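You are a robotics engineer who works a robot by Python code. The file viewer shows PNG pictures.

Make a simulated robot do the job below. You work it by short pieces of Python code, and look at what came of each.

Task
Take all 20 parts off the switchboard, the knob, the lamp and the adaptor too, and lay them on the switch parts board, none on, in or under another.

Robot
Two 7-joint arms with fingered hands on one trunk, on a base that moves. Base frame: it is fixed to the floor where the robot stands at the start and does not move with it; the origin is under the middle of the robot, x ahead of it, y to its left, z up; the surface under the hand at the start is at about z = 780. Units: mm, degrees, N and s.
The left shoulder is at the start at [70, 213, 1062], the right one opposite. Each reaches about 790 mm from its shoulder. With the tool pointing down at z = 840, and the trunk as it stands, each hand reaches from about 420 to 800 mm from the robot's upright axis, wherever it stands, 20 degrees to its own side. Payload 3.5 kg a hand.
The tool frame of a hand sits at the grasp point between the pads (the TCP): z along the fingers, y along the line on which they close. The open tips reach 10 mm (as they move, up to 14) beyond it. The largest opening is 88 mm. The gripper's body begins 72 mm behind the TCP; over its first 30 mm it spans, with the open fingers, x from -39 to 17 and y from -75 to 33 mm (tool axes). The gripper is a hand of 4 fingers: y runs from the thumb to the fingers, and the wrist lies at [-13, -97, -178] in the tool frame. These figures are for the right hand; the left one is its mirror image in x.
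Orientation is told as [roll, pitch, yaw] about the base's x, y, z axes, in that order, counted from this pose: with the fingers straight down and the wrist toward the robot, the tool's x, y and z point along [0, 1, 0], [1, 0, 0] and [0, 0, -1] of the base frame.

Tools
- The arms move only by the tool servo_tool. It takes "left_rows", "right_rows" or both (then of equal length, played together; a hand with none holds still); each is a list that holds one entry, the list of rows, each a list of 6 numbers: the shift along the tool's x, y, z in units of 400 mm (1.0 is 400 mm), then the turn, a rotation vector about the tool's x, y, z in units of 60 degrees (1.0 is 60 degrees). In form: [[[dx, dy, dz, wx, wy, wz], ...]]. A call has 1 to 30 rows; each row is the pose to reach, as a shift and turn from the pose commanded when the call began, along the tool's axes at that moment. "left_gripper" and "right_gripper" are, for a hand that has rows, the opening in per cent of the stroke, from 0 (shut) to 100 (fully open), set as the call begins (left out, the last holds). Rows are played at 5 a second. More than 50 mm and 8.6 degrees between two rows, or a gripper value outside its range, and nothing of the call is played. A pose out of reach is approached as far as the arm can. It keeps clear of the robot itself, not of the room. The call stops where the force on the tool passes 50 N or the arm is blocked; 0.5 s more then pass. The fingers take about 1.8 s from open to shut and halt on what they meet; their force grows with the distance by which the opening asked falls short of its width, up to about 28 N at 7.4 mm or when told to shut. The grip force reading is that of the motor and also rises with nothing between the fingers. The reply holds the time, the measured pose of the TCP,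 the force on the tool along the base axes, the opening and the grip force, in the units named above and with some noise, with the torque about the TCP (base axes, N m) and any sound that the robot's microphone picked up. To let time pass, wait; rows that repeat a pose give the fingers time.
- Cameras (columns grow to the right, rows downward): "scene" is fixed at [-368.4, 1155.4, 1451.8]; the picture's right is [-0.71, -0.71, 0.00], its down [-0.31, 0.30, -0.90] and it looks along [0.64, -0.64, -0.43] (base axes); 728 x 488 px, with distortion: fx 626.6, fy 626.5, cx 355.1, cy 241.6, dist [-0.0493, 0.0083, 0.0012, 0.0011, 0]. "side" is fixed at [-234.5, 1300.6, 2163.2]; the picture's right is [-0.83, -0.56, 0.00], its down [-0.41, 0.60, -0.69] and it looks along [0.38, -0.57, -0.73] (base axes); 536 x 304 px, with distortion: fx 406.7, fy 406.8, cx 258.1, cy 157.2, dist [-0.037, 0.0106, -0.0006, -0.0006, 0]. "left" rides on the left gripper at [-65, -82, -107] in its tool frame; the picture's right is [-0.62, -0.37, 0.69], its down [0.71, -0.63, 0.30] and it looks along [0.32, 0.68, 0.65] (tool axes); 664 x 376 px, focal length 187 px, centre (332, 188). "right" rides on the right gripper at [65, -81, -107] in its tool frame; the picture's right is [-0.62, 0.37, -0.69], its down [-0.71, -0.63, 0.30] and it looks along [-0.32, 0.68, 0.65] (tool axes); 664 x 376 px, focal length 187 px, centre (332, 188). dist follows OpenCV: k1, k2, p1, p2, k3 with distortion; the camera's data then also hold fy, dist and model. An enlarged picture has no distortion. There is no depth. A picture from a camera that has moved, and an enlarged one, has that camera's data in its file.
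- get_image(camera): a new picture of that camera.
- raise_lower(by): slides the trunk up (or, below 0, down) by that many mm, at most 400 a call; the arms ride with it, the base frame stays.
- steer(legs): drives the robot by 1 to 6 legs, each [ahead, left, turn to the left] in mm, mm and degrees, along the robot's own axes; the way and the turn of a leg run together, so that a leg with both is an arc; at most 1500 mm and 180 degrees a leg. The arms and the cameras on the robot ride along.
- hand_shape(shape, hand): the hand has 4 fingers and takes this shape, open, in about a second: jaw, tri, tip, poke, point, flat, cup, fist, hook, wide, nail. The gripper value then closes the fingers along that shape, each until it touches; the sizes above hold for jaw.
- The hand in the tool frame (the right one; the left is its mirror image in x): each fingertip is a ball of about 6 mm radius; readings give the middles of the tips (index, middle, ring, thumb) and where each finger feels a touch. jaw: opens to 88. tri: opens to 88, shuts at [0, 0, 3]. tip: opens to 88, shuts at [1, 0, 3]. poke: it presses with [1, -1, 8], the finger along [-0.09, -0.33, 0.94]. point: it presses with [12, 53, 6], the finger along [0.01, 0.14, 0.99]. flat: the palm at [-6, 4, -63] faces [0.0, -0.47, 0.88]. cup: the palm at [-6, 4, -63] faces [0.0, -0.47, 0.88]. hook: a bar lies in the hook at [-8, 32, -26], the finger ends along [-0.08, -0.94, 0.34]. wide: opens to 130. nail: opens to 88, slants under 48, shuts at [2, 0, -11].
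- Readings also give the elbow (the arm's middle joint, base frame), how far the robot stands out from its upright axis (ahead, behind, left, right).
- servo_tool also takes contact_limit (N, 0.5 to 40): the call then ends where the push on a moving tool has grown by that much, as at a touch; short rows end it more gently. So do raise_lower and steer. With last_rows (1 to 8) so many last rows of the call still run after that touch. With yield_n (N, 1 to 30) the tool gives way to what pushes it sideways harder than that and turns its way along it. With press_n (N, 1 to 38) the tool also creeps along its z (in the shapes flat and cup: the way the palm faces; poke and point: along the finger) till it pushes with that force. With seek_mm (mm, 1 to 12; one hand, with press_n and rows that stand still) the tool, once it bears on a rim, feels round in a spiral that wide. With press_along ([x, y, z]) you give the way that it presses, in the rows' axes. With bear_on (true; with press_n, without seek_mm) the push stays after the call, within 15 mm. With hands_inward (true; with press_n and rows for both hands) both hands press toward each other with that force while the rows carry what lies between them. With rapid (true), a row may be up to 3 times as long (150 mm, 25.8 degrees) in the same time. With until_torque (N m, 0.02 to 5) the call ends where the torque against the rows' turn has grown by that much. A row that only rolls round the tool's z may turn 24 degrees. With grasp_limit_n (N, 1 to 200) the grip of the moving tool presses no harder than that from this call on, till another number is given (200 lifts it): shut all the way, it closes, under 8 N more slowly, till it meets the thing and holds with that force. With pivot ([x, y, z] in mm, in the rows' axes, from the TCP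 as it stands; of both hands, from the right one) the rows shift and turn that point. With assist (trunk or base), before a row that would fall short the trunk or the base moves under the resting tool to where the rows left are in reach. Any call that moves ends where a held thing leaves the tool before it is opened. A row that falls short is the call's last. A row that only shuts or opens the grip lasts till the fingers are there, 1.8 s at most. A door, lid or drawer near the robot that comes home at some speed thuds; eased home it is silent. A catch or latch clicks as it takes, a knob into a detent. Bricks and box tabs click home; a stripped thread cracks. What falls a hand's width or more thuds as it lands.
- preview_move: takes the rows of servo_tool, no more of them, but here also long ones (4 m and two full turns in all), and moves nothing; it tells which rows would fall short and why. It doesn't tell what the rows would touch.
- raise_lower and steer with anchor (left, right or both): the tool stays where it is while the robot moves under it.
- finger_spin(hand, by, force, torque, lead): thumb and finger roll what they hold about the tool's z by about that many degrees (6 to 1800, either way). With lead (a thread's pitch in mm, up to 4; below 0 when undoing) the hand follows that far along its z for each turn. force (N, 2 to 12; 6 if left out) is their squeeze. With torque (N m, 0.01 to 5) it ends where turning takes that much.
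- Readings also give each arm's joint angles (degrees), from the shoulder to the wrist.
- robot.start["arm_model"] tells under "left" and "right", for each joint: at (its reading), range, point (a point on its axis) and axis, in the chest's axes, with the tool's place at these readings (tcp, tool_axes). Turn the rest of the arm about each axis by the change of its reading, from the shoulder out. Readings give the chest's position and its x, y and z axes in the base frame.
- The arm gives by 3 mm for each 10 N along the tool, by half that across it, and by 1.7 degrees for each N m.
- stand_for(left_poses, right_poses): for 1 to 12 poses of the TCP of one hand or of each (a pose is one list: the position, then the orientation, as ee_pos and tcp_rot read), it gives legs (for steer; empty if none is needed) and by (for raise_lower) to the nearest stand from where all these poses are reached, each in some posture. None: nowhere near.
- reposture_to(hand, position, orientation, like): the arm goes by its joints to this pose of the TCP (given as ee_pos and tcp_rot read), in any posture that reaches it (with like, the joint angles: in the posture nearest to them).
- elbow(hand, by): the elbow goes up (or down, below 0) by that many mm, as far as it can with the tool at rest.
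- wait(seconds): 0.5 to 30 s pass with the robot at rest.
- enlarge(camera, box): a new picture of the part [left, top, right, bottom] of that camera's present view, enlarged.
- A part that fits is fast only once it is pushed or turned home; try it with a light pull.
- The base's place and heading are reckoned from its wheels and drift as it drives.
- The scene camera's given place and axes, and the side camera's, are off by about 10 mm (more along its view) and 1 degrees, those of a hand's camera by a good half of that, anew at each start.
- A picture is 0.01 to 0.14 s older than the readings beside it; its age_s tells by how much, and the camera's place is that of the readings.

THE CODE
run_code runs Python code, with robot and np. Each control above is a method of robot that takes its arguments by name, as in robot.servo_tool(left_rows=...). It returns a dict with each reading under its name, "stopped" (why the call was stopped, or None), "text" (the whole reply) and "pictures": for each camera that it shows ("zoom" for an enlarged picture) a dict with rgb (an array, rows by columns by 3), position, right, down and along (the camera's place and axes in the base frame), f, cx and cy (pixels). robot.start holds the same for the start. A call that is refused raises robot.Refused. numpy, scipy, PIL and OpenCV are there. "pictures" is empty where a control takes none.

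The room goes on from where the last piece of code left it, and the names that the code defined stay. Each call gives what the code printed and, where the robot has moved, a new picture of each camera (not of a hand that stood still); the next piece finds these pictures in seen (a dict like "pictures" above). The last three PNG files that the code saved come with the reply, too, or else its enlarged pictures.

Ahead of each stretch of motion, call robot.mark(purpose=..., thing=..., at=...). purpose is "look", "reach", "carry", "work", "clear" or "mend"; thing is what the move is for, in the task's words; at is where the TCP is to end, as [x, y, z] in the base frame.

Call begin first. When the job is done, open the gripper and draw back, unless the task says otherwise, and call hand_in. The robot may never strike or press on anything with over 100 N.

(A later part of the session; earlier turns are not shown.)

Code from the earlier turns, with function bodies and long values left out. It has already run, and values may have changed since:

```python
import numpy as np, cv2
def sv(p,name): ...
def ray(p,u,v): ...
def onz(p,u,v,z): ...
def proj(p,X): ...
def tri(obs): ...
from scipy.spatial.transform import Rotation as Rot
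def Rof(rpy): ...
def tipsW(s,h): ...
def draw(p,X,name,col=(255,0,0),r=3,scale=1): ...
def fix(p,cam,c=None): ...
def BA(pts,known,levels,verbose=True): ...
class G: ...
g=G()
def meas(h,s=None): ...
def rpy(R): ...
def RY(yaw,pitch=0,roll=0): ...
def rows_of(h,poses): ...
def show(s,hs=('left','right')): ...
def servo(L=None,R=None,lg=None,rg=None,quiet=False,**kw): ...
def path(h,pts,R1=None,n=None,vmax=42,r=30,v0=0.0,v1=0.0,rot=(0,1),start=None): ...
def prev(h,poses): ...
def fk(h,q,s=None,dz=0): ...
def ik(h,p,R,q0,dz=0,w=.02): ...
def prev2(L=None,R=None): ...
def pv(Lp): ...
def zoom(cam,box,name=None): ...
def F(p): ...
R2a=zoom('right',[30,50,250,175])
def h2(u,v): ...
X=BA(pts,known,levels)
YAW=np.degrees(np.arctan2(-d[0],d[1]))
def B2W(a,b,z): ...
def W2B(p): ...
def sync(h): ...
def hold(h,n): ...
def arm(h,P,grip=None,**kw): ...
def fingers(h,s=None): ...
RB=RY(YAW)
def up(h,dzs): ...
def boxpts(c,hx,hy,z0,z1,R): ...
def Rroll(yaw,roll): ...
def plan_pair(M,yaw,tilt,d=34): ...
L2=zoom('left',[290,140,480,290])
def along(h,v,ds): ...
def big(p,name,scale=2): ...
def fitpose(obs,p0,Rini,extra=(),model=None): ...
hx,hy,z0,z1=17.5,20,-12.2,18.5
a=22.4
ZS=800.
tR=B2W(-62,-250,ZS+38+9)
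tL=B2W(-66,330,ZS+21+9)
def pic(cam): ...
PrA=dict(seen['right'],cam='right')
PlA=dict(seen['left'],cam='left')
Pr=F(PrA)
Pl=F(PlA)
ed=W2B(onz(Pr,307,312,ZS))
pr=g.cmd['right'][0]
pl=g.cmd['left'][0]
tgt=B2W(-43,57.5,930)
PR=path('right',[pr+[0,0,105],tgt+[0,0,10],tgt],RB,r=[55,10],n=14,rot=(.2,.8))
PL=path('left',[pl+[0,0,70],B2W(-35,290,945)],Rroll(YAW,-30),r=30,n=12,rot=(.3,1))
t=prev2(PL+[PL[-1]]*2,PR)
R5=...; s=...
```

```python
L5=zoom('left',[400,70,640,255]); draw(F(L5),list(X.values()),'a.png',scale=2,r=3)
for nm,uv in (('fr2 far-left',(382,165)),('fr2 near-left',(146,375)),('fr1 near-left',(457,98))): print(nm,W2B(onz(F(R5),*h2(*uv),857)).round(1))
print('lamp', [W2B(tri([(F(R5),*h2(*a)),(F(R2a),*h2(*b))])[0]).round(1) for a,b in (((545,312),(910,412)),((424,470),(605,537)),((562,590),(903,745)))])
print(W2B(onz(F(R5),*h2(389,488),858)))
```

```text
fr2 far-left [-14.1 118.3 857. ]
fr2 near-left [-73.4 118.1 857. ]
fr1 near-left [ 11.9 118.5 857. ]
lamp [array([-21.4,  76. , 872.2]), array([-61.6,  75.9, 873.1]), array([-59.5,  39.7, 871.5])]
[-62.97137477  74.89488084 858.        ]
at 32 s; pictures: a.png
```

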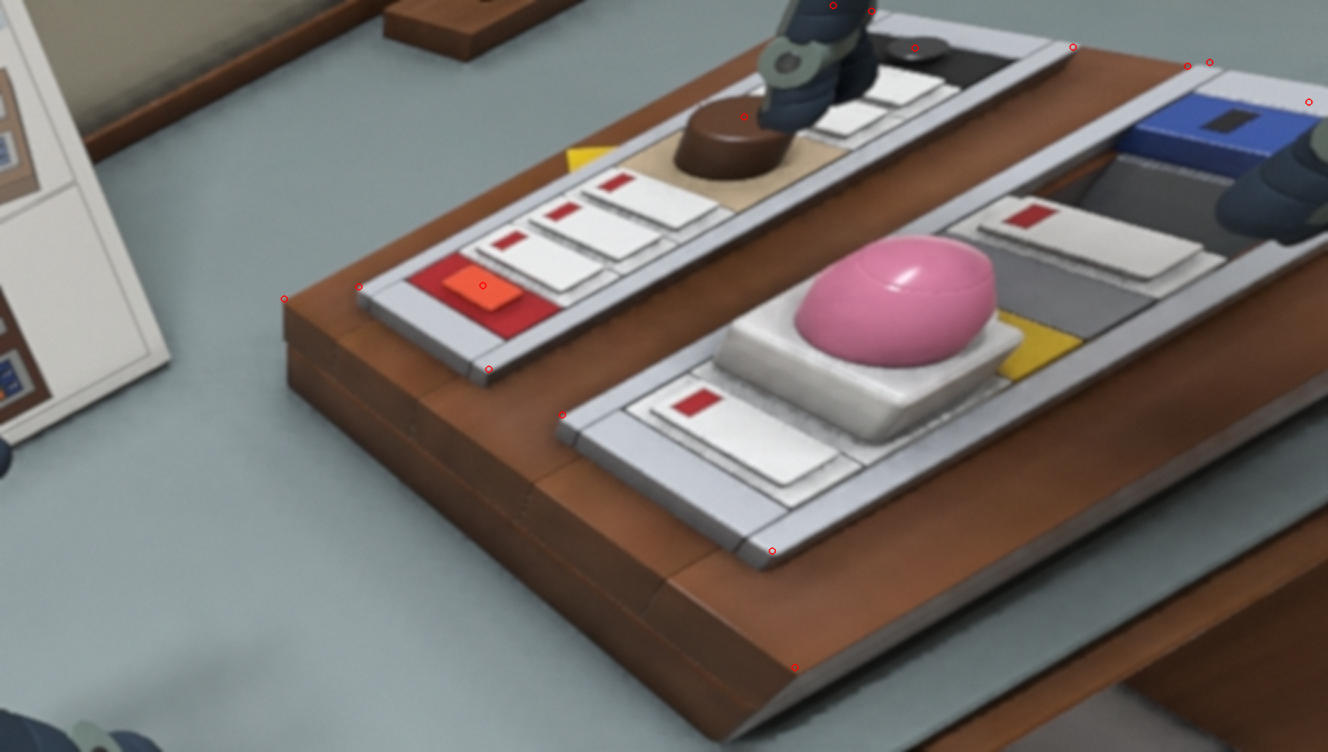

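```python
def half(h,k=.6):
    p,R=g.cmd[h]; g.cmd[h]=(p+k*(meas(h)[0]-p),R)
half('right')
tgt=B2W(-43,57.5,870)
robot.mark(purpose='reach',thing='the lamp',at=tgt.round(1).tolist())
s=arm('right',path('right',[tgt],RB,n=5),62); fingers('right')
if abs(s['right_ee_pos'][2]-870)<2.5 and not s['stopped']:
    s=arm('right',hold('right',1),0); fingers('right')
    if s['right_finger_gap']>28:
        robot.mark(purpose='work',thing='the lamp',at=(tgt+[0,0,45]).round(1).tolist())
        s=arm('right',up('right',[2,5,9,14,20,27,35,42,45])); fingers('right')
S6=zoom('scene',[375,175,445,240]); big(S6,'a.png')
```

```text
t 33.8 stopped None
  right [472.6, 139.2, 870.0] [0.1, 0.2, 9.7] F [-0.7, 0.4, 0.1] T [-0.01, 0.02, 0.01] gap 55.5 gf 0.1
   right joints allow a turn about the tool's z of [0.0, -140.0]
  tips [[7.5, 34.1, 4.1], [-6.7, 33.7, 2.9], [-21.0, -6.1, -47.0], [0.1, -33.8, 2.5]] B [-43.   57.8 870. ] q [124.0, -17.8, 63.7, 87.9, 58.7, 3.3, 8.0]
t 35.9 stopped None
  right [473.0, 139.1, 870.4] [0.1, 0.2, 9.7] F [1.3, 0.4, -0.3] T [-0.03, -0.01, -0.02] gap 30.7 gf 27.9
   left_mean force [-0.08, 0.19, 0.12]
   right_mean force [0.65, 0.16, -0.05]
   right_touch [[7.6, 20.7, 3.9], [-8.6, 20.4, 3.3], None, [-1.2, -21.2, 1.9]]
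   right joints allow a turn about the tool's z of [0.0, -140.0]
  tips [[8.2, 23.7, 3.2], [-7.8, 23.7, 3.2], [-21.0, -5.8, -53.6], [-0.1, -23.6, 1.8]] B [-42.6  57.6 870.4] q [124.1, -17.7, 63.7, 88.0, 58.7, 3.3, 8.1]
t 37.9 stopped None
  right [473.6, 138.4, 916.6] [0.1, 0.2, 9.7] F [-1.3, -0.4, -1.3] T [-0.01, -0.02, -0.01] gap 30.8 gf 27.7
   right_touch [[6.2, 21.2, 3.0], [-7.4, 20.9, 4.6], None, [0.3, -20.8, 2.8]]
   right joints allow a turn about the tool's z of [0.0, -140.0]
   heard pop
  tips [[5.8, 24.5, 3.3], [-7.7, 23.7, 3.7], [-21.4, -4.3, -55.0], [0.4, -23.9, 3.2]] B [-42.2  56.8 916.6] q [129.4, -15.9, 66.9, 87.2, 60.5, -2.3, 6.1]
at 38 s; pictures: scene, right, side, a.png
```

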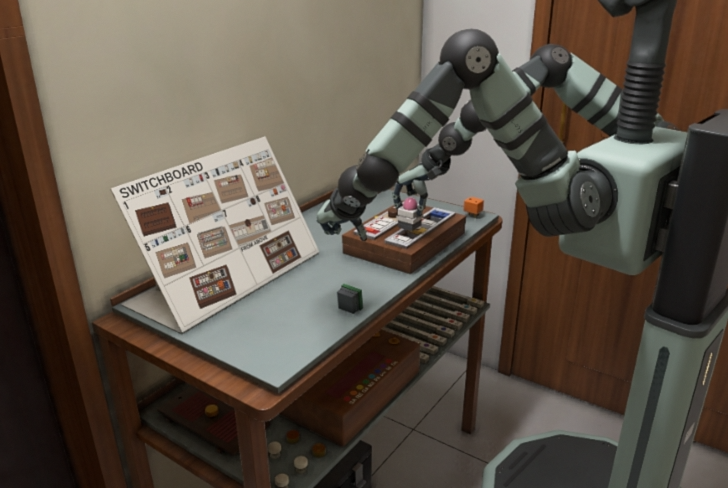

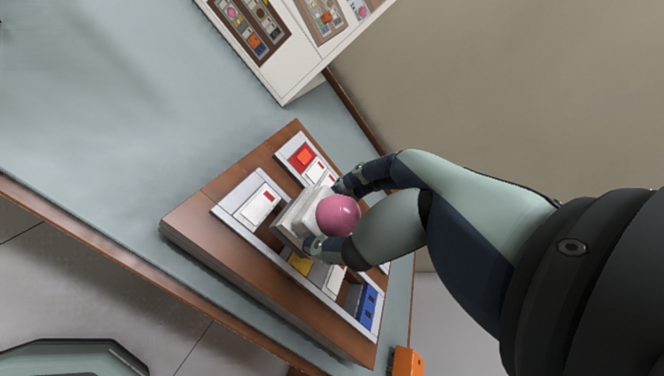

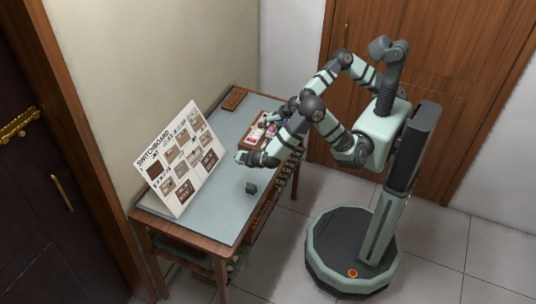

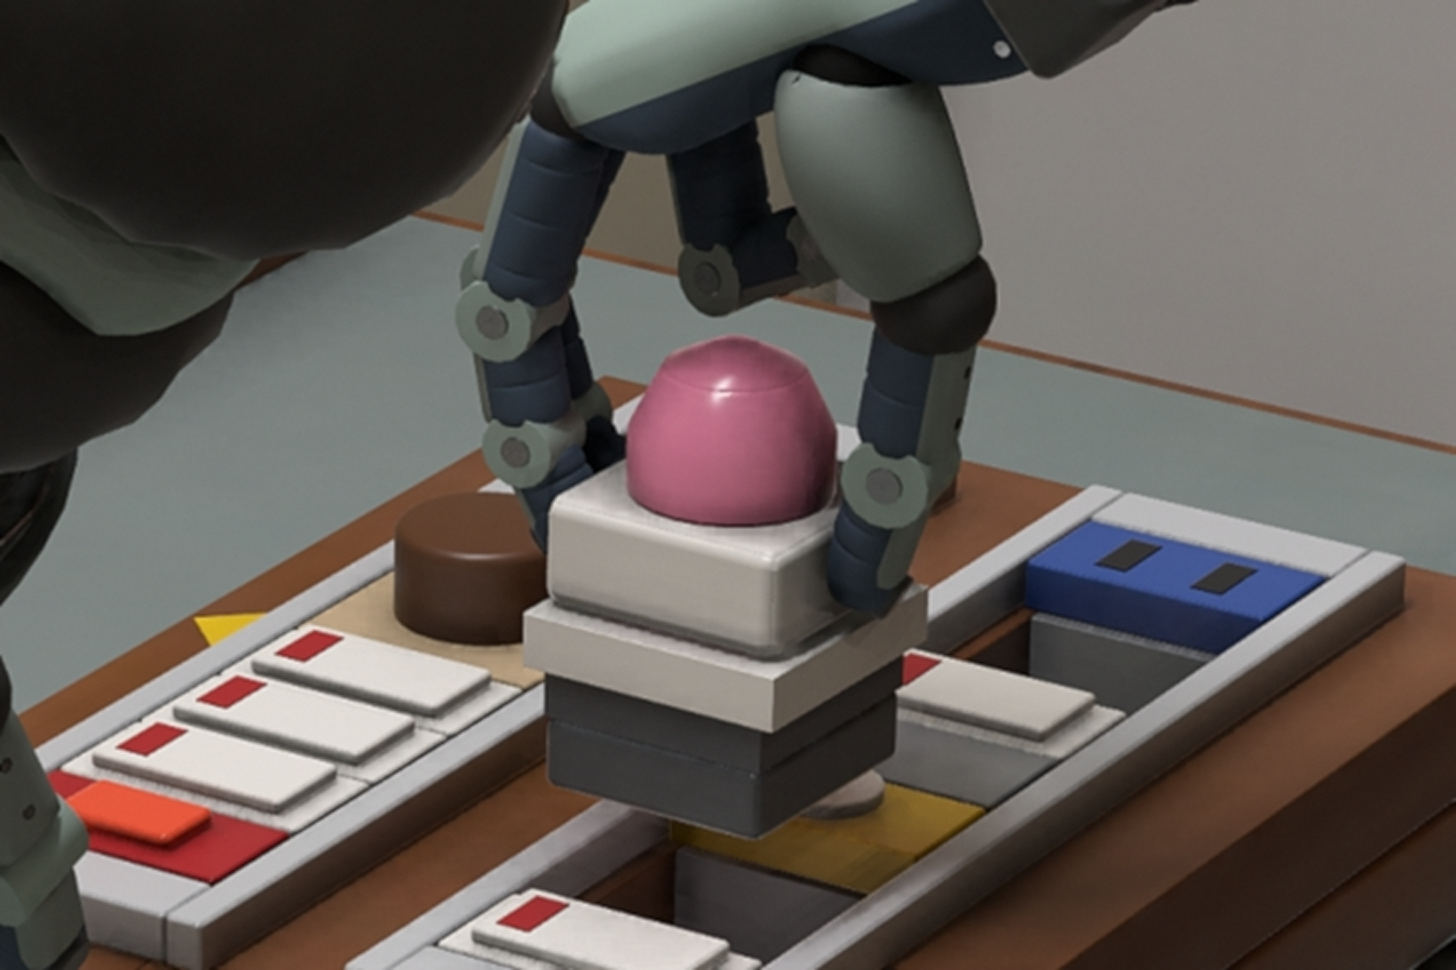

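```python
M=np.array([505,110,935.]); Rp,Lp=plan_pair(M,YAW,35,d=29)
Lpre=Lp[0]-Lp[1][:,2]*45
PL=path('left',[Lp[0]-Lp[1][:,2]*90,Lpre],Lp[1],r=45,n=9,rot=(0,.9))
PR=path('right',[Rp[0]],Rp[1],n=8)
t=prev2(PL+[Lp,Lp],PR+[PR[-1]]*2+[(Rp[0]-Rp[1][:,2]*30,Rp[1])]); print(t.split('\n')[0])
if t.startswith('every'):
    robot.mark(purpose='reach',thing='the white socket on the lamp',at=Lp[0].round(1).tolist())
    s=servo(L=PL,R=PR); fingers('left'); fingers('right'); print(g.cmd['left'][0],g.cmd['right'][0])
    pR,RR=meas('right'); c0=pR+RR@np.array([0,0,0])
    L6=zoom('left',[290,140,480,290]); draw(F(L6),boxpts(c0,22.5,22.5,13.5,22.5,RR)+boxpts(c0,19.5,19.5,22.5,42,RR)+list(tipsW(g.s,'left')),'a.png',scale=2,r=3)
    pL,RL=meas('left'); print('module centre in left tool frame',RL.T@(c0+RR[:,2]*29-pL))
```

```text
every row is in reach
t 40.2 stopped None
  left [498.7, 144.9, 961.1] [-55.1, 0.2, 9.5] F [-0.1, -0.1, 0.0] T [0.0, -0.02, 0.0] gap 59.8 gf 0.1
  right [508.2, 94.6, 960.0] [35.0, -0.2, 9.5] F [0.1, -0.1, -1.5] T [-0.02, 0.01, -0.01] gap 30.8 gf 27.8
   right_touch [[6.5, 20.7, 3.4], [-8.4, 21.1, 3.8], None, [-0.6, -20.7, 2.5]]
   left joints allow a turn about the tool's z of [140.0, -230.0]
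   right joints allow a turn about the tool's z of [80.0, -160.0]
  tips [[-8.3, 35.7, 3.5], [7.9, 36.2, 3.7], [21.3, -5.8, -47.6], [0.1, -36.9, 2.3]] B [-16.3  59.  961.1] q [148.2, 11.3, -20.6, 126.1, -55.0, 14.5, 9.7]
  tips [[5.8, 24.5, 3.3], [-7.7, 23.7, 3.7], [-21.4, -4.3, -55.0], [-1.8, -23.6, 1.3]] B [-15.4   7.8 960. ] q [120.4, 18.6, 69.2, 104.5, 35.3, 8.4, 2.8]
[498.82437842 146.34084607 960.81093964] [507.78671748  93.60138008 958.75540928]
module centre in left tool frame [ 0.61723656  1.23749455 42.55010777]
at 40 s; pictures: scene, right, left, side, a.png
```

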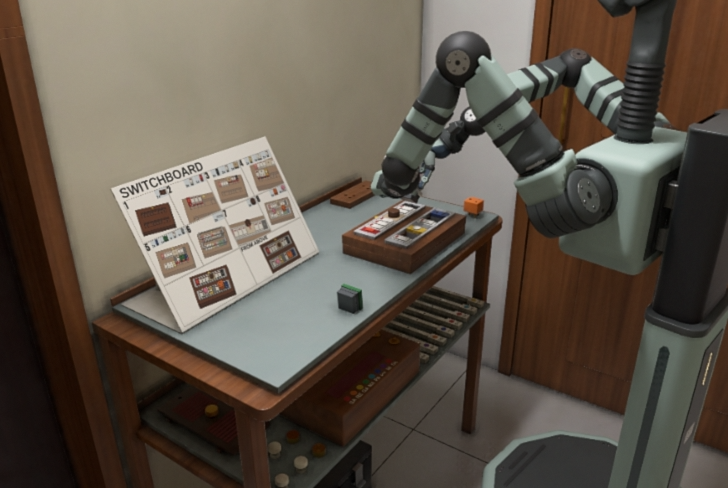

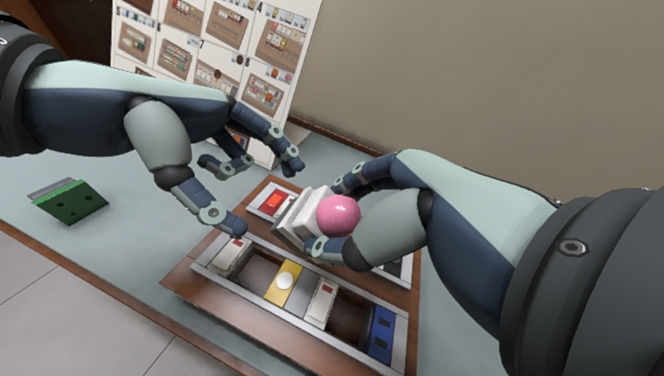

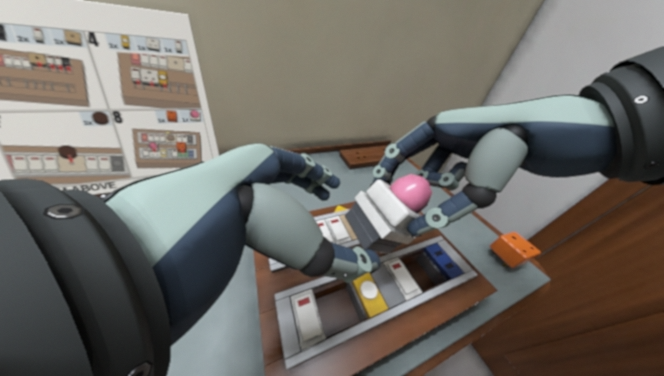

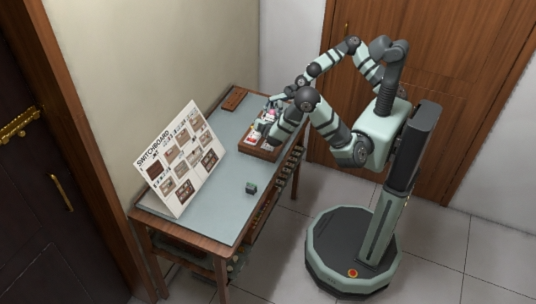

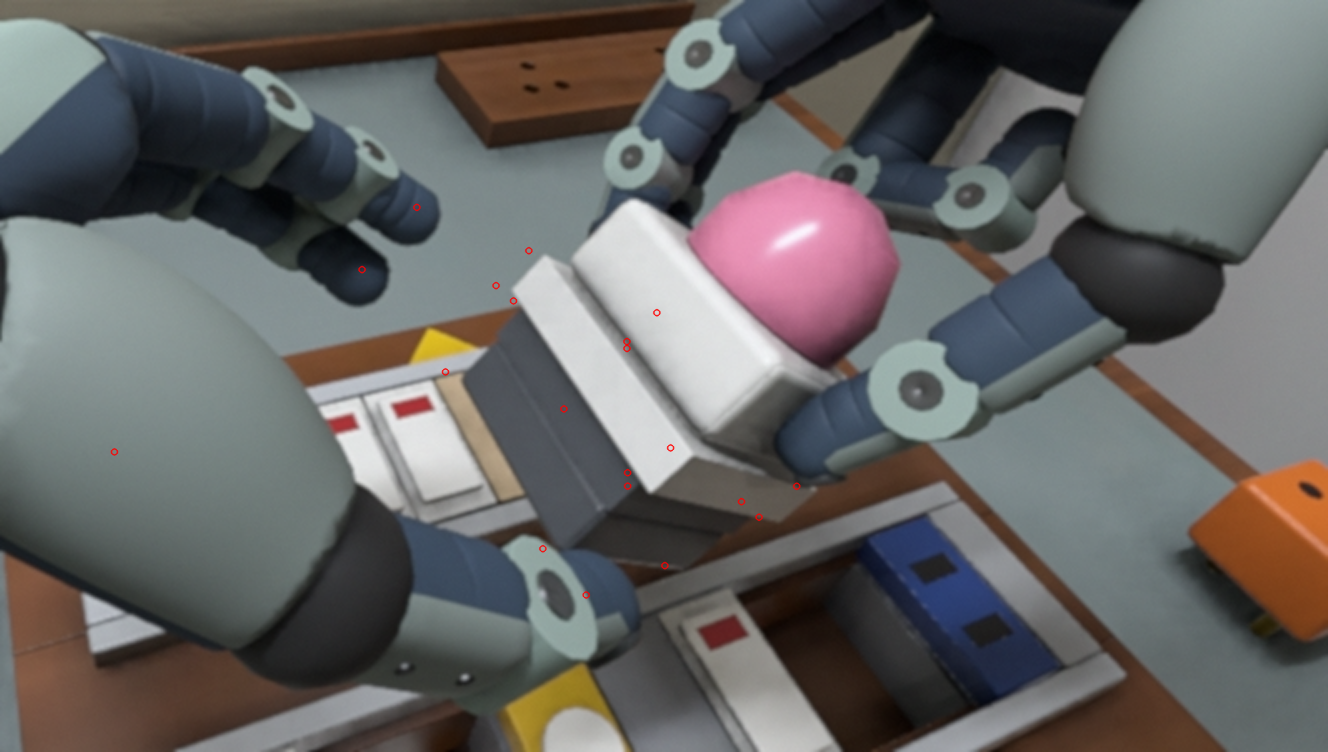

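```python
Rm0=RL@Rot.from_euler('y',90,degrees=True).as_matrix()
obs=[(L6,(a,a,-14.5),(545,254)),(L6,(a,-a,-14.5),(694,455)),(L6,(-a,-a,-14.5),(816,488)),(L6,(a,a,-5.5),(512,290)),(L6,(a,-a,-5.5),(650,493)),(L6,(-a,-a,-5.5),(779,521)),(L6,(19,19,14),(462,380)),(L6,(-19,-19,14),(684,569))]
t,Rr_,_=fitpose(obs,pL,Rm0); print('in left tool frame',RL.T@Rm0@t)
# the same fit on the earlier view, for comparison
sL=g.log[4]; print(sL['time'])
for sL in g.log:
    if abs(sL['time']-13.7)<.06: p_,R_=meas('left',sL)
obs=[(L2,(a,a,-14.5),(535,269)),(L2,(a,-a,-14.5),(678,460)),(L2,(-a,-a,-14.5),(807,500)),(L2,(a,a,-5.5),(504,304)),(L2,(a,-a,-5.5),(637,502)),(L2,(-a,-a,-5.5),(771,530)),(L2,(19,19,14),(454,391)),(L2,(-19,-19,14),(674,579))]
Rm1=R_@Rot.from_euler('y',90,degrees=True).as_matrix()
t2,_,_=fitpose(obs,p_,Rm1); print('before',R_.T@Rm1@t2)
```

```text
fit [-43.2  -1.6  -2.5   0.   -0.4  -0.6] rms 0.4
in left tool frame [-2.52428829 -1.63745422 43.16111061]
13.7
fit [-44.9  -0.6  -0.9   1.   -0.5   0.8] rms 0.5
before [-0.87743819 -0.62667611 44.89330523]
at 40 s; pictures: none, as the robot has not moved
```

```python
p,R=g.cmd['left']; tgt=p+R@np.array([-2.2,-1.2,43.2])
robot.mark(purpose='reach',thing='the white socket on the lamp',at=tgt.round(1).tolist())
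s=arm('left',path('left',[tgt],n=4))
s=arm('left',hold('left',1),0); fingers('left')
if not s['stopped'] and s['left_finger_gap']>28 and sum(t is not None for t in s['left_touch'])>=3:
    p,R=g.cmd['right']
    robot.mark(purpose='work',thing='the lamp',at=(p-R[:,2]*25).round(1).tolist())
    s=arm('right',along('right',[0,0,-1],[2,5,8,11,14,17,20,23,25])); fingers('right'); show(s,['left']); fingers('left')
L7=zoom('left',[295,112,450,255]); big(L7,'a.png')
```

```text
t 41.4 stopped None
  left [502.8, 109.1, 936.9] [-55.1, 0.2, 9.5] F [-0.7, 0.6, 0.6] T [-0.02, -0.01, 0.01] gap 59.8 gf 0.1
   right_touch [[6.5, 21.4, 2.8], [-6.8, 20.6, 2.8], None, [0.0, -21.3, 1.4]]
   left joints allow a turn about the tool's z of [190.0, -230.0]
t 42.9 stopped None
  left [503.5, 109.6, 938.4] [-55.1, 0.2, 9.5] F [1.3, 0.4, 0.9] T [0.01, -0.01, -0.01] gap 34.8 gf 27.8
   left_mean force [0.34, 0.14, -0.26]
   left_touch [[-6.8, 22.7, 2.6], [6.7, 19.5, 2.5], None, [0.2, -18.9, 1.6]]
   right_mean force [-0.51, 0.04, -0.69]
   right_touch [[6.4, 21.4, 3.3], [-7.2, 21.3, 3.6], None, [0.6, -20.4, 2.0]]
   left joints allow a turn about the tool's z of [190.0, -230.0]
  tips [[-7.1, 26.1, 3.5], [7.2, 22.9, 2.6], [21.2, -5.5, -49.4], [-0.3, -22.9, 1.7]] B [-17.5  23.4 938.4] q [143.3, 8.0, -14.3, 126.0, -52.9, 22.1, 11.0]
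t 45.8 stopped None
  right [510.0, 79.8, 979.4] [35.0, -0.2, 9.5] F [-0.2, -0.3, -0.9] T [0.03, -0.04, 0.04] gap 30.8 gf 27.3
   left_touch [[-6.1, 21.9, 2.6], [7.8, 18.4, 3.9], None, [1.2, -20.0, 1.8]]
   right_touch [[5.1, 20.9, 2.8], [-6.0, 20.8, 3.3], None, [0.0, -21.4, 1.8]]
   right joints allow a turn about the tool's z of [80.0, -160.0]
   heard pop
  tips [[5.8, 24.5, 3.3], [-6.7, 25.0, 2.3], [-21.4, -4.3, -55.0], [-0.3, -24.2, 2.4]] B [-16.1  -7.1 979.4] q [121.9, 21.2, 71.1, 104.8, 37.4, 5.6, 2.0]
t 45.8 stopped None
  left [503.3, 109.6, 938.3] [-55.1, 0.2, 9.5] F [0.5, -0.1, -0.3] T [0.02, 0.03, -0.03] gap 28.4 gf 28.0
   left_touch [[-6.1, 21.9, 2.6], [7.8, 18.4, 3.9], None, [1.2, -20.0, 1.8]]
   right_touch [[5.1, 20.9, 2.8], [-6.0, 20.8, 3.3], None, [0.0, -21.4, 1.8]]
   right joints allow a turn about the tool's z of [80.0, -160.0]
   heard pop
  tips [[-7.4, 24.8, 2.5], [7.9, 21.5, 4.3], [21.5, -3.8, -55.3], [1.6, -23.4, 1.9]] B [-17.7  23.4 938.3] q [143.3, 8.0, -14.3, 126.0, -52.9, 22.2, 11.0]
at 46 s; pictures: scene, right, left, side, a.png
```

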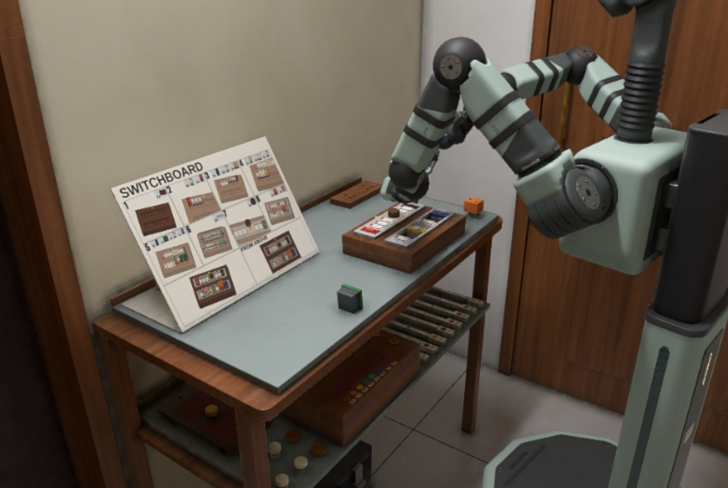

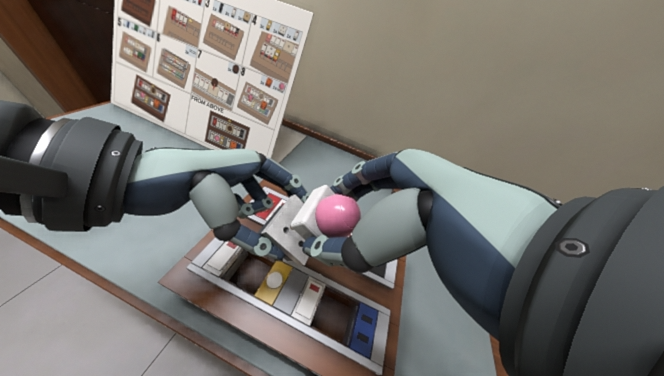

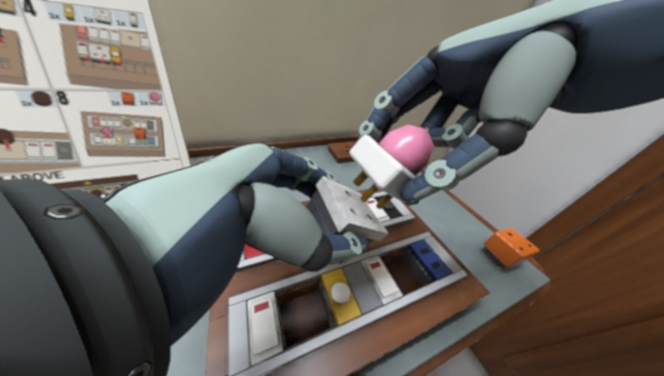

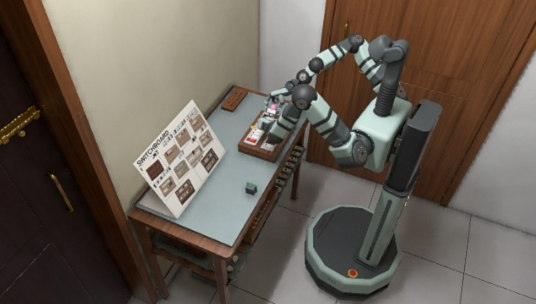

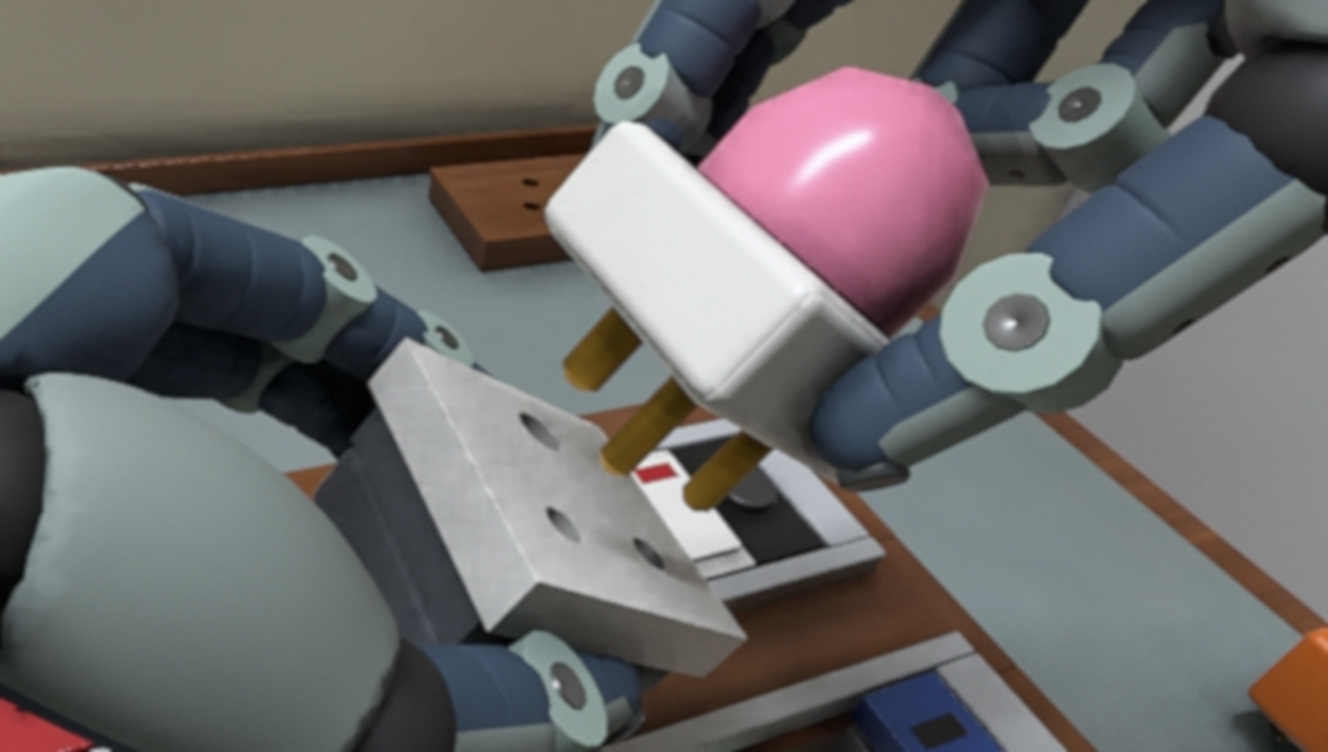

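```python
pR,RR=meas('right'); pL,RL=meas('left')
z0,z1=-2.5,12
tA,RA,e=fitpose([(L7,(hx,hy,z0),(627,117)),(L7,(hx,-hy,z0),(808,290)),(L7,(hx,hy,z1),(542,214)),(L7,(hx,-hy,z1),(708,407)),
(L7,lambda e:(0,11.9,e[0]),(582,374)),(L7,lambda e:(9.6,-10,e[0]),(617,459)),(L7,lambda e:(-9.6,-10,e[0]),(698,495))],pR,RR,(27,))
Rm0=RL@Rot.from_euler('y',90,degrees=True).as_matrix()
tM,RM,_=fitpose([(L7,(a,a,-14.5),(408,337)),(L7,(a,-a,-14.5),(538,582)),(L7,(-a,-a,-14.5),(748,637)),(L7,(a,a,-5.5),(368,382)),(L7,(a,-a,-5.5),(487,630)),(L7,(-a,-a,-5.5),(703,677)),(L7,(19,19,14),(313,497))],pL,Rm0)
rvA=np.degrees(Rot.from_matrix(RA).as_rotvec()); rvM=np.degrees(Rot.from_matrix(RM).as_rotvec())
pr,Rr=g.cmd['right']; pl,Rl=g.cmd['left']
tR=B2W(18,-250,ZS+29.5+8); tL=B2W(-66,400,ZS+21+8)
PR=path('right',[pr-Rr[:,2]*12+[0,-30,-5],B2W(15,-245,925),tR],RB,r=[15,70],n=18,rot=(.08,.85))
PL=path('left',[B2W(-30,130,945),B2W(-62,392,925),tL],Rroll(YAW,-10),r=[40,70],n=18,rot=(.08,.85))
t=prev2(PL,PR); print(t.split('\n')[0])
if t.startswith('every') and np.abs(rvA[:2]).max()<4.5 and abs(rvM[1])<6:
    robot.mark(purpose='carry',thing='the lamp and the white socket',at=(tR-[0,0,8]).round(1).tolist())
    s=servo(L=PL,R=PR); fingers('left'); fingers('right')
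    s=arm('right',up('right',[-3,-6,-8,-10,-12,-14]),contact_limit=2)
    robot.mark(purpose='carry',thing='the white socket',at=(tL-[0,0,8]).round(1).tolist())
    s=arm('left',up('left',[-3,-6,-8,-10,-12,-14]),contact_limit=2)
    zoom('scene',[420,170,500,225],'a.png');zoom('scene',[295,270,375,335],'b.png')
```

```text
fit [ 5.1 -4.3 -1.2  0.  -0.8  2.1 26.8] rms 1.9
fit [ 0.3 -1.5  0.3 -0.8 -0.6  0.6] rms 0.7
every row is in reach
t 49.9 stopped None
  left [391.5, 472.1, 827.8] [-9.9, 0.0, 9.6] F [0.6, 0.3, -0.4] T [0.01, -0.01, -0.03] gap 28.1 gf 28.3
  right [583.6, -154.5, 836.3] [0.0, 0.3, 9.9] F [-0.2, -0.1, -0.8] T [0.01, 0.02, -0.01] gap 30.4 gf 27.1
   left_touch [[-7.7, 22.6, 4.4], [7.9, 19.7, 3.5], None, [-0.2, -20.0, 1.5]]
   right_touch [[7.1, 21.0, 3.4], [-7.4, 21.1, 3.0], None, [-0.2, -20.7, 2.8]]
   left joints allow a turn about the tool's z of [100.0, -270.0]
   right joints allow a turn about the tool's z of [90.0, -120.0]
  tips [[-8.7, 24.9, 3.8], [7.9, 21.5, 4.3], [21.5, -3.8, -55.3], [0.1, -22.5, 1.2]] B [-67.2 399.6 827.8] q [142.6, 29.2, -55.6, 113.6, -48.4, 2.1, -33.9]
  tips [[7.2, 23.6, 3.4], [-6.7, 25.0, 2.3], [-21.4, -4.3, -55.0], [-0.3, -24.2, 2.4]] B [  17.2 -250.4  836.3] q [119.0, 29.6, 47.3, 98.2, 39.0, 10.0, -33.0]
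t 51.9 stopped stopped in row 6 (right hand): the force on the tool changed by as much as was asked; the commanded pose now lies on the row's line, as far along as the tool got
  right [584.2, -151.3, 825.9] [0.1, 0.3, 9.9] F [-0.2, 0.2, -0.3] T [0.0, -0.03, 0.01] gap 30.4 gf 28.0
   left_touch [[-6.9, 21.9, 3.8], [8.1, 18.9, 4.0], None, [-1.7, -20.3, 1.7]]
   right_touch [[7.2, 20.8, 3.4], [-6.8, 20.7, 3.5], None, [0.4, -20.5, 3.0]]
   right joints allow a turn about the tool's z of [90.0, -120.0]
   stopped in row 6 (right hand) the force on the tool changed by as much as was asked; the commanded pose now lies on the row's line, as far along as the tool got
t 53.5 stopped stopped in row 5 (left hand): the force on the tool changed by as much as was asked; the commanded pose now lies on the row's line, as far along as the tool got
  left [392.2, 472.3, 820.9] [-9.9, 0.0, 9.6] F [-0.1, 0.9, 0.6] T [-0.02, -0.07, -0.01] gap 27.8 gf 27.8
   left_touch [[-6.4, 21.3, 2.2], [8.0, 18.9, 4.5], None, [0.9, -20.4, 2.2]]
   right_touch [[6.8, 21.1, 2.7], [-6.9, 21.5, 3.1], None, [1.7, -20.4, 2.7]]
   left joints allow a turn about the tool's z of [180.0, -270.0]
   stopped in row 5 (left hand) the force on the tool changed by as much as was asked; the commanded pose now lies on the row's line, as far along as the tool got
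at 53 s; pictures: scene, right, left, side, a.png, b.png
```

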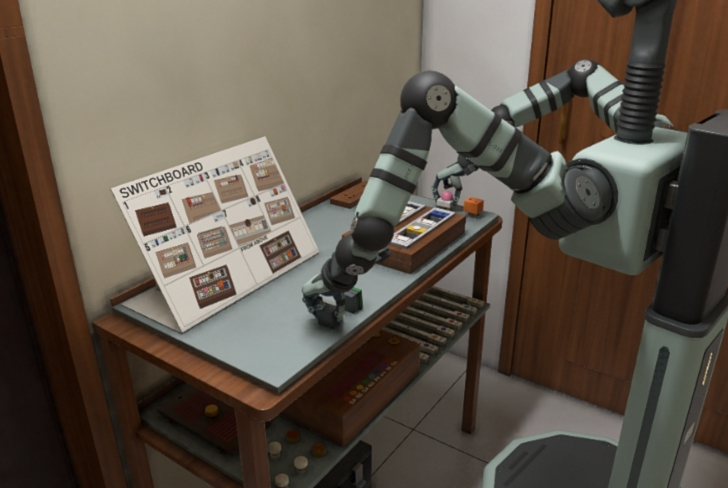

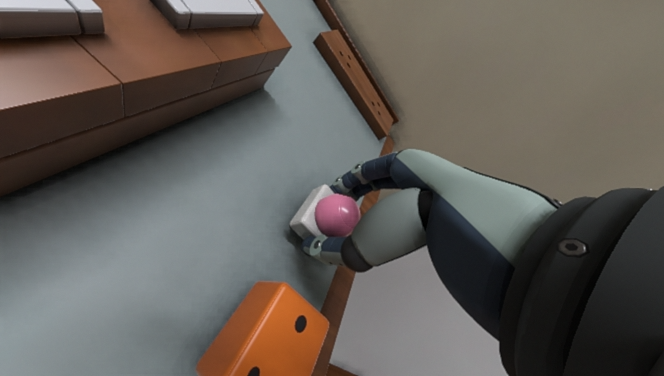

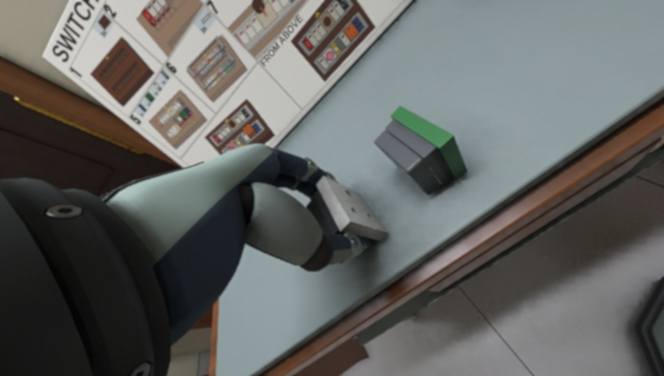

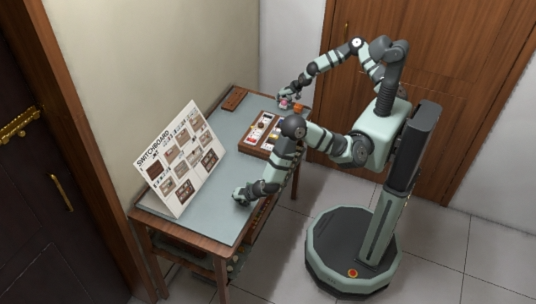

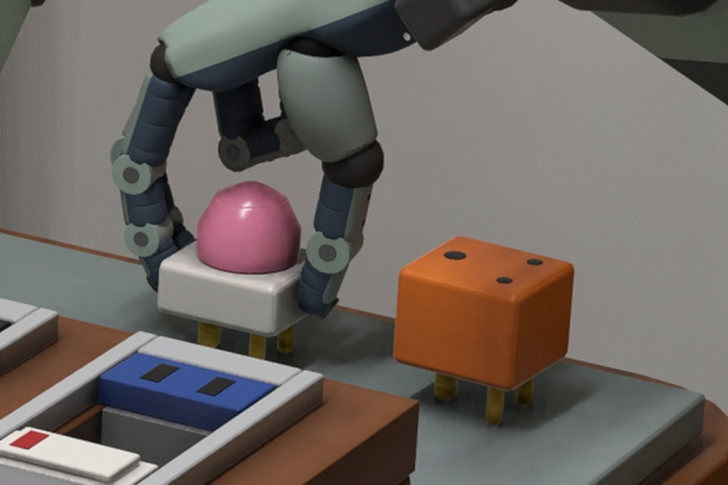

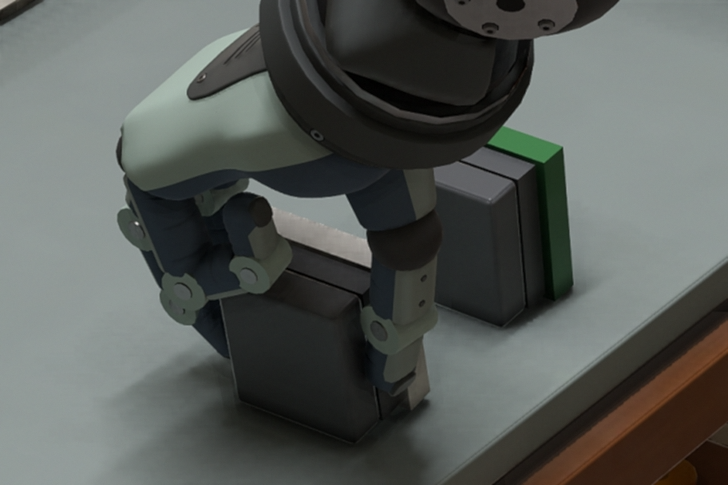

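```python
robot.mark(purpose='clear',thing='the lamp and the white socket',at=(g.cmd['right'][0]+[0,0,70]).round(1).tolist())
s=servo(L=hold('left',1),R=hold('right',1),lg=68,rg=62)
pr=g.cmd['right'][0]; pl=g.cmd['left'][0]
tgt=B2W(43,-11.5,905)
PR=path('right',[pr+[0,0,95],tgt+[0,0,15],tgt],RB,r=[45,15],n=12,rot=(.2,.8))
PL=path('left',[pl+[0,0,75],B2W(-20,270,935)],Rroll(YAW,-20),r=35,n=12,rot=(.3,1))
t=prev2(PL,PR); print(t.split('\n')[0])
if t.startswith('every'):
    robot.mark(purpose='reach',thing='the knob',at=B2W(43,-11.5,869.5).round(1).tolist())
    s=servo(L=PL,R=PR); fingers('left'); fingers('right')
    R8=zoom('right',[220,140,400,290]); draw(F(R8),list(X.values())+[B2W(43+14*np.cos(t_),-11.5+14*np.sin(t_),873.3) for t_ in np.arange(0,6.28,.52)],'a.png',scale=2,r=3)
```

```text
t 55.5 stopped None
  left [392.2, 472.4, 820.6] [-9.9, 0.0, 9.6] F [0.4, 0.4, -0.1] T [0.0, -0.02, 0.01] gap 60.8 gf 0.0
  right [584.3, -151.3, 826.1] [0.1, 0.3, 9.9] F [0.2, 0.5, -0.5] T [-0.01, 0.02, -0.04] gap 54.9 gf 0.1
   left_mean force [-0.15, -0.03, 0.31]
   right_mean force [0.16, 0.09, -0.16]
   left joints allow a turn about the tool's z of [180.0, -270.0]
   right joints allow a turn about the tool's z of [90.0, -120.0]
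every row is in reach
t 58.5 stopped None
  left [460.2, 351.5, 934.3] [-19.9, 0.0, 9.9] F [0.6, 0.2, 0.2] T [0.0, 0.02, -0.01] gap 60.8 gf 0.0
  right [571.2, 85.2, 904.5] [0.1, 0.1, 9.6] F [0.4, 0.2, -0.3] T [0.01, 0.0, -0.02] gap 54.9 gf 0.0
   left joints allow a turn about the tool's z of [100.0, -250.0]
   right joints allow a turn about the tool's z of [20.0, -100.0]
  tips [[-6.9, 36.7, 4.0], [8.2, 35.7, 4.1], [21.1, -5.1, -47.1], [0.1, -36.9, 3.5]] B [-19.7 269.2 934.3] q [153.4, 9.1, -46.1, 119.3, -46.6, -4.5, -8.8]
  tips [[7.8, 32.9, 3.7], [-7.8, 33.5, 2.8], [-20.5, -5.5, -47.3], [-0.2, -35.1, 1.7]] B [ 45.1 -12.  904.5] q [121.2, -8.9, 59.8, 74.2, 54.4, -2.9, -12.2]
at 59 s; pictures: scene, right, left, side, a.png
```

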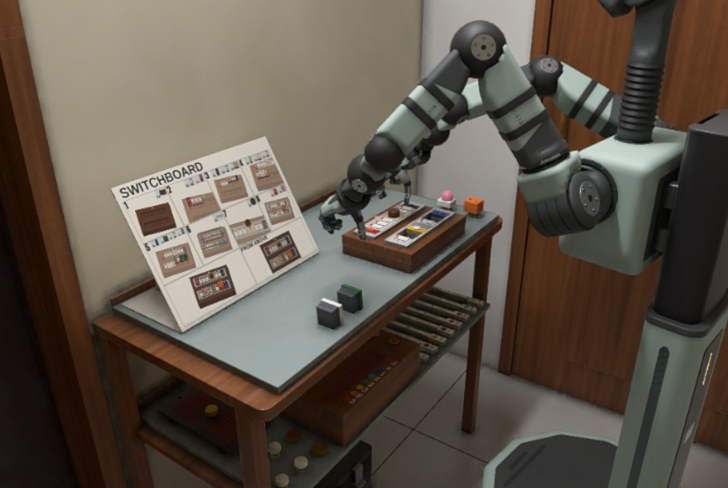

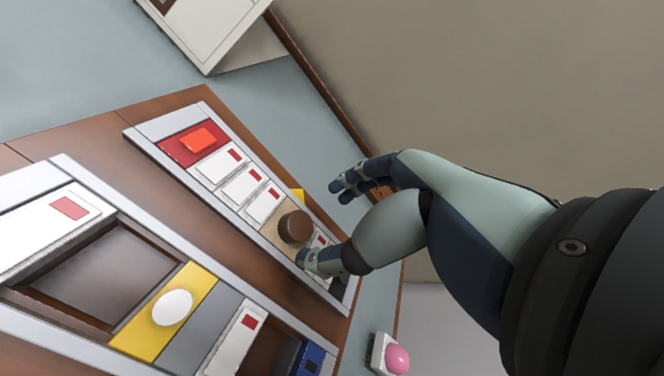

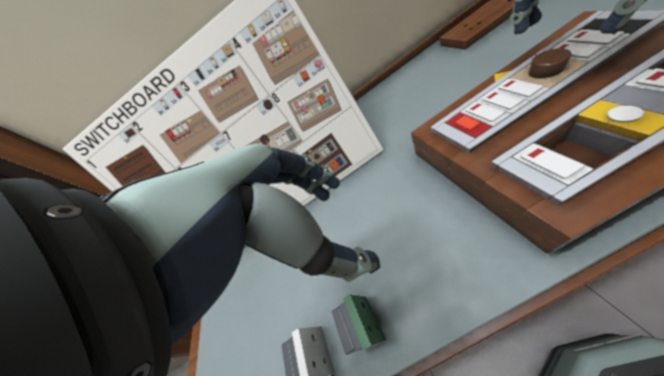

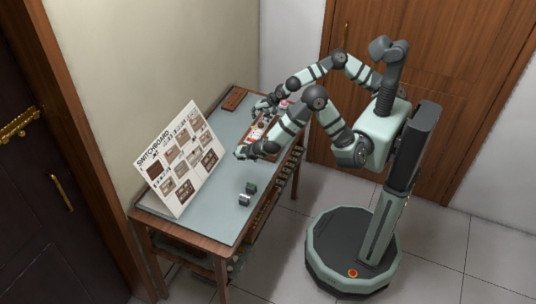

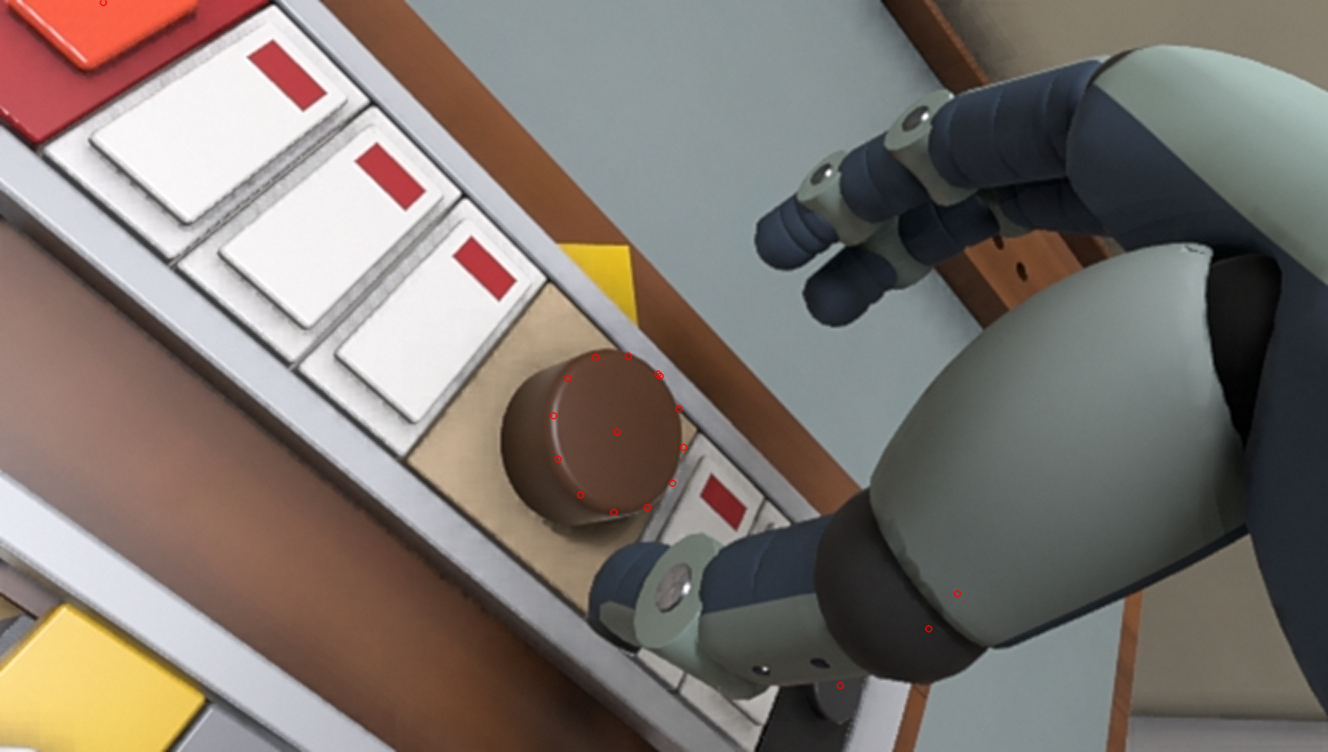

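```python
half('right',.8)
tgt=B2W(42.7,-11.5,869.5)
robot.mark(purpose='reach',thing='the knob',at=tgt.round(1).tolist())
s=arm('right',path('right',[tgt],RB,n=4),48); fingers('right')
if abs(s['right_ee_pos'][2]-869.5)<2.5 and not s['stopped']:
    s=arm('right',hold('right',1),0); fingers('right')
    if s['right_finger_gap']>12:
        robot.mark(purpose='work',thing='the knob',at=(tgt+[0,0,45]).round(1).tolist())
        s=arm('right',up('right',[2,5,9,14,20,27,35,42,45])); fingers('right')
L9=zoom('left',[460,0,660,130]); big(L9,'a.png')
```

```text
t 59.8 stopped None
  right [568.0, 85.4, 871.0] [0.1, 0.1, 9.8] F [0.1, 0.0, -0.5] T [0.01, -0.02, -0.02] gap 42.6 gf 0.1
   right joints allow a turn about the tool's z of [20.0, -100.0]
  tips [[6.6, 27.2, 3.1], [-7.9, 26.5, 3.1], [-20.6, -6.2, -45.5], [-0.2, -28.0, 1.8]] B [ 42.  -11.2 871. ] q [117.7, -9.4, 57.8, 75.6, 52.2, 1.0, -10.7]
t 61.7 stopped None
  right [567.7, 85.2, 870.5] [0.0, 0.0, 9.8] F [-1.0, -2.4, 0.3] T [0.01, 0.01, 0.05] gap 22.4 gf 23.9
   left_mean force [0.2, -0.17, 0.04]
   right_mean force [-0.34, -0.39, -0.05]
   right_touch [[6.5, 14.5, 3.1], [-5.6, 12.7, 2.4], None, [-0.3, -13.5, 1.8]]
   right joints allow a turn about the tool's z of [20.0, -100.0]
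  tips [[6.8, 18.7, 3.1], [-7.3, 15.6, 2.7], [-20.2, -6.3, -50.9], [0.4, -17.3, 2.1]] B [ 41.7 -11.4 870.5] q [117.7, -9.4, 57.8, 75.7, 52.2, 1.1, -10.7]
t 64.0 stopped None
  right [568.1, 84.1, 914.4] [0.1, 0.1, 9.8] F [-0.9, 0.3, 0.1] T [0.03, -0.05, 0.01] gap 20.9 gf 19.9
   right_touch [[7.2, 16.1, 2.9], [-5.4, 14.1, 1.7], None, [0.3, -13.5, 0.9]]
   right joints allow a turn about the tool's z of [20.0, -100.0]
   heard pop
  tips [[8.0, 18.9, 3.0], [-7.3, 15.6, 2.7], [-21.0, -4.1, -54.7], [-0.4, -15.5, 1.6]] B [ 41.9 -12.5 914.4] q [122.8, -8.8, 59.8, 74.8, 54.4, -4.2, -11.8]
at 64 s; pictures: scene, right, side, a.png
```

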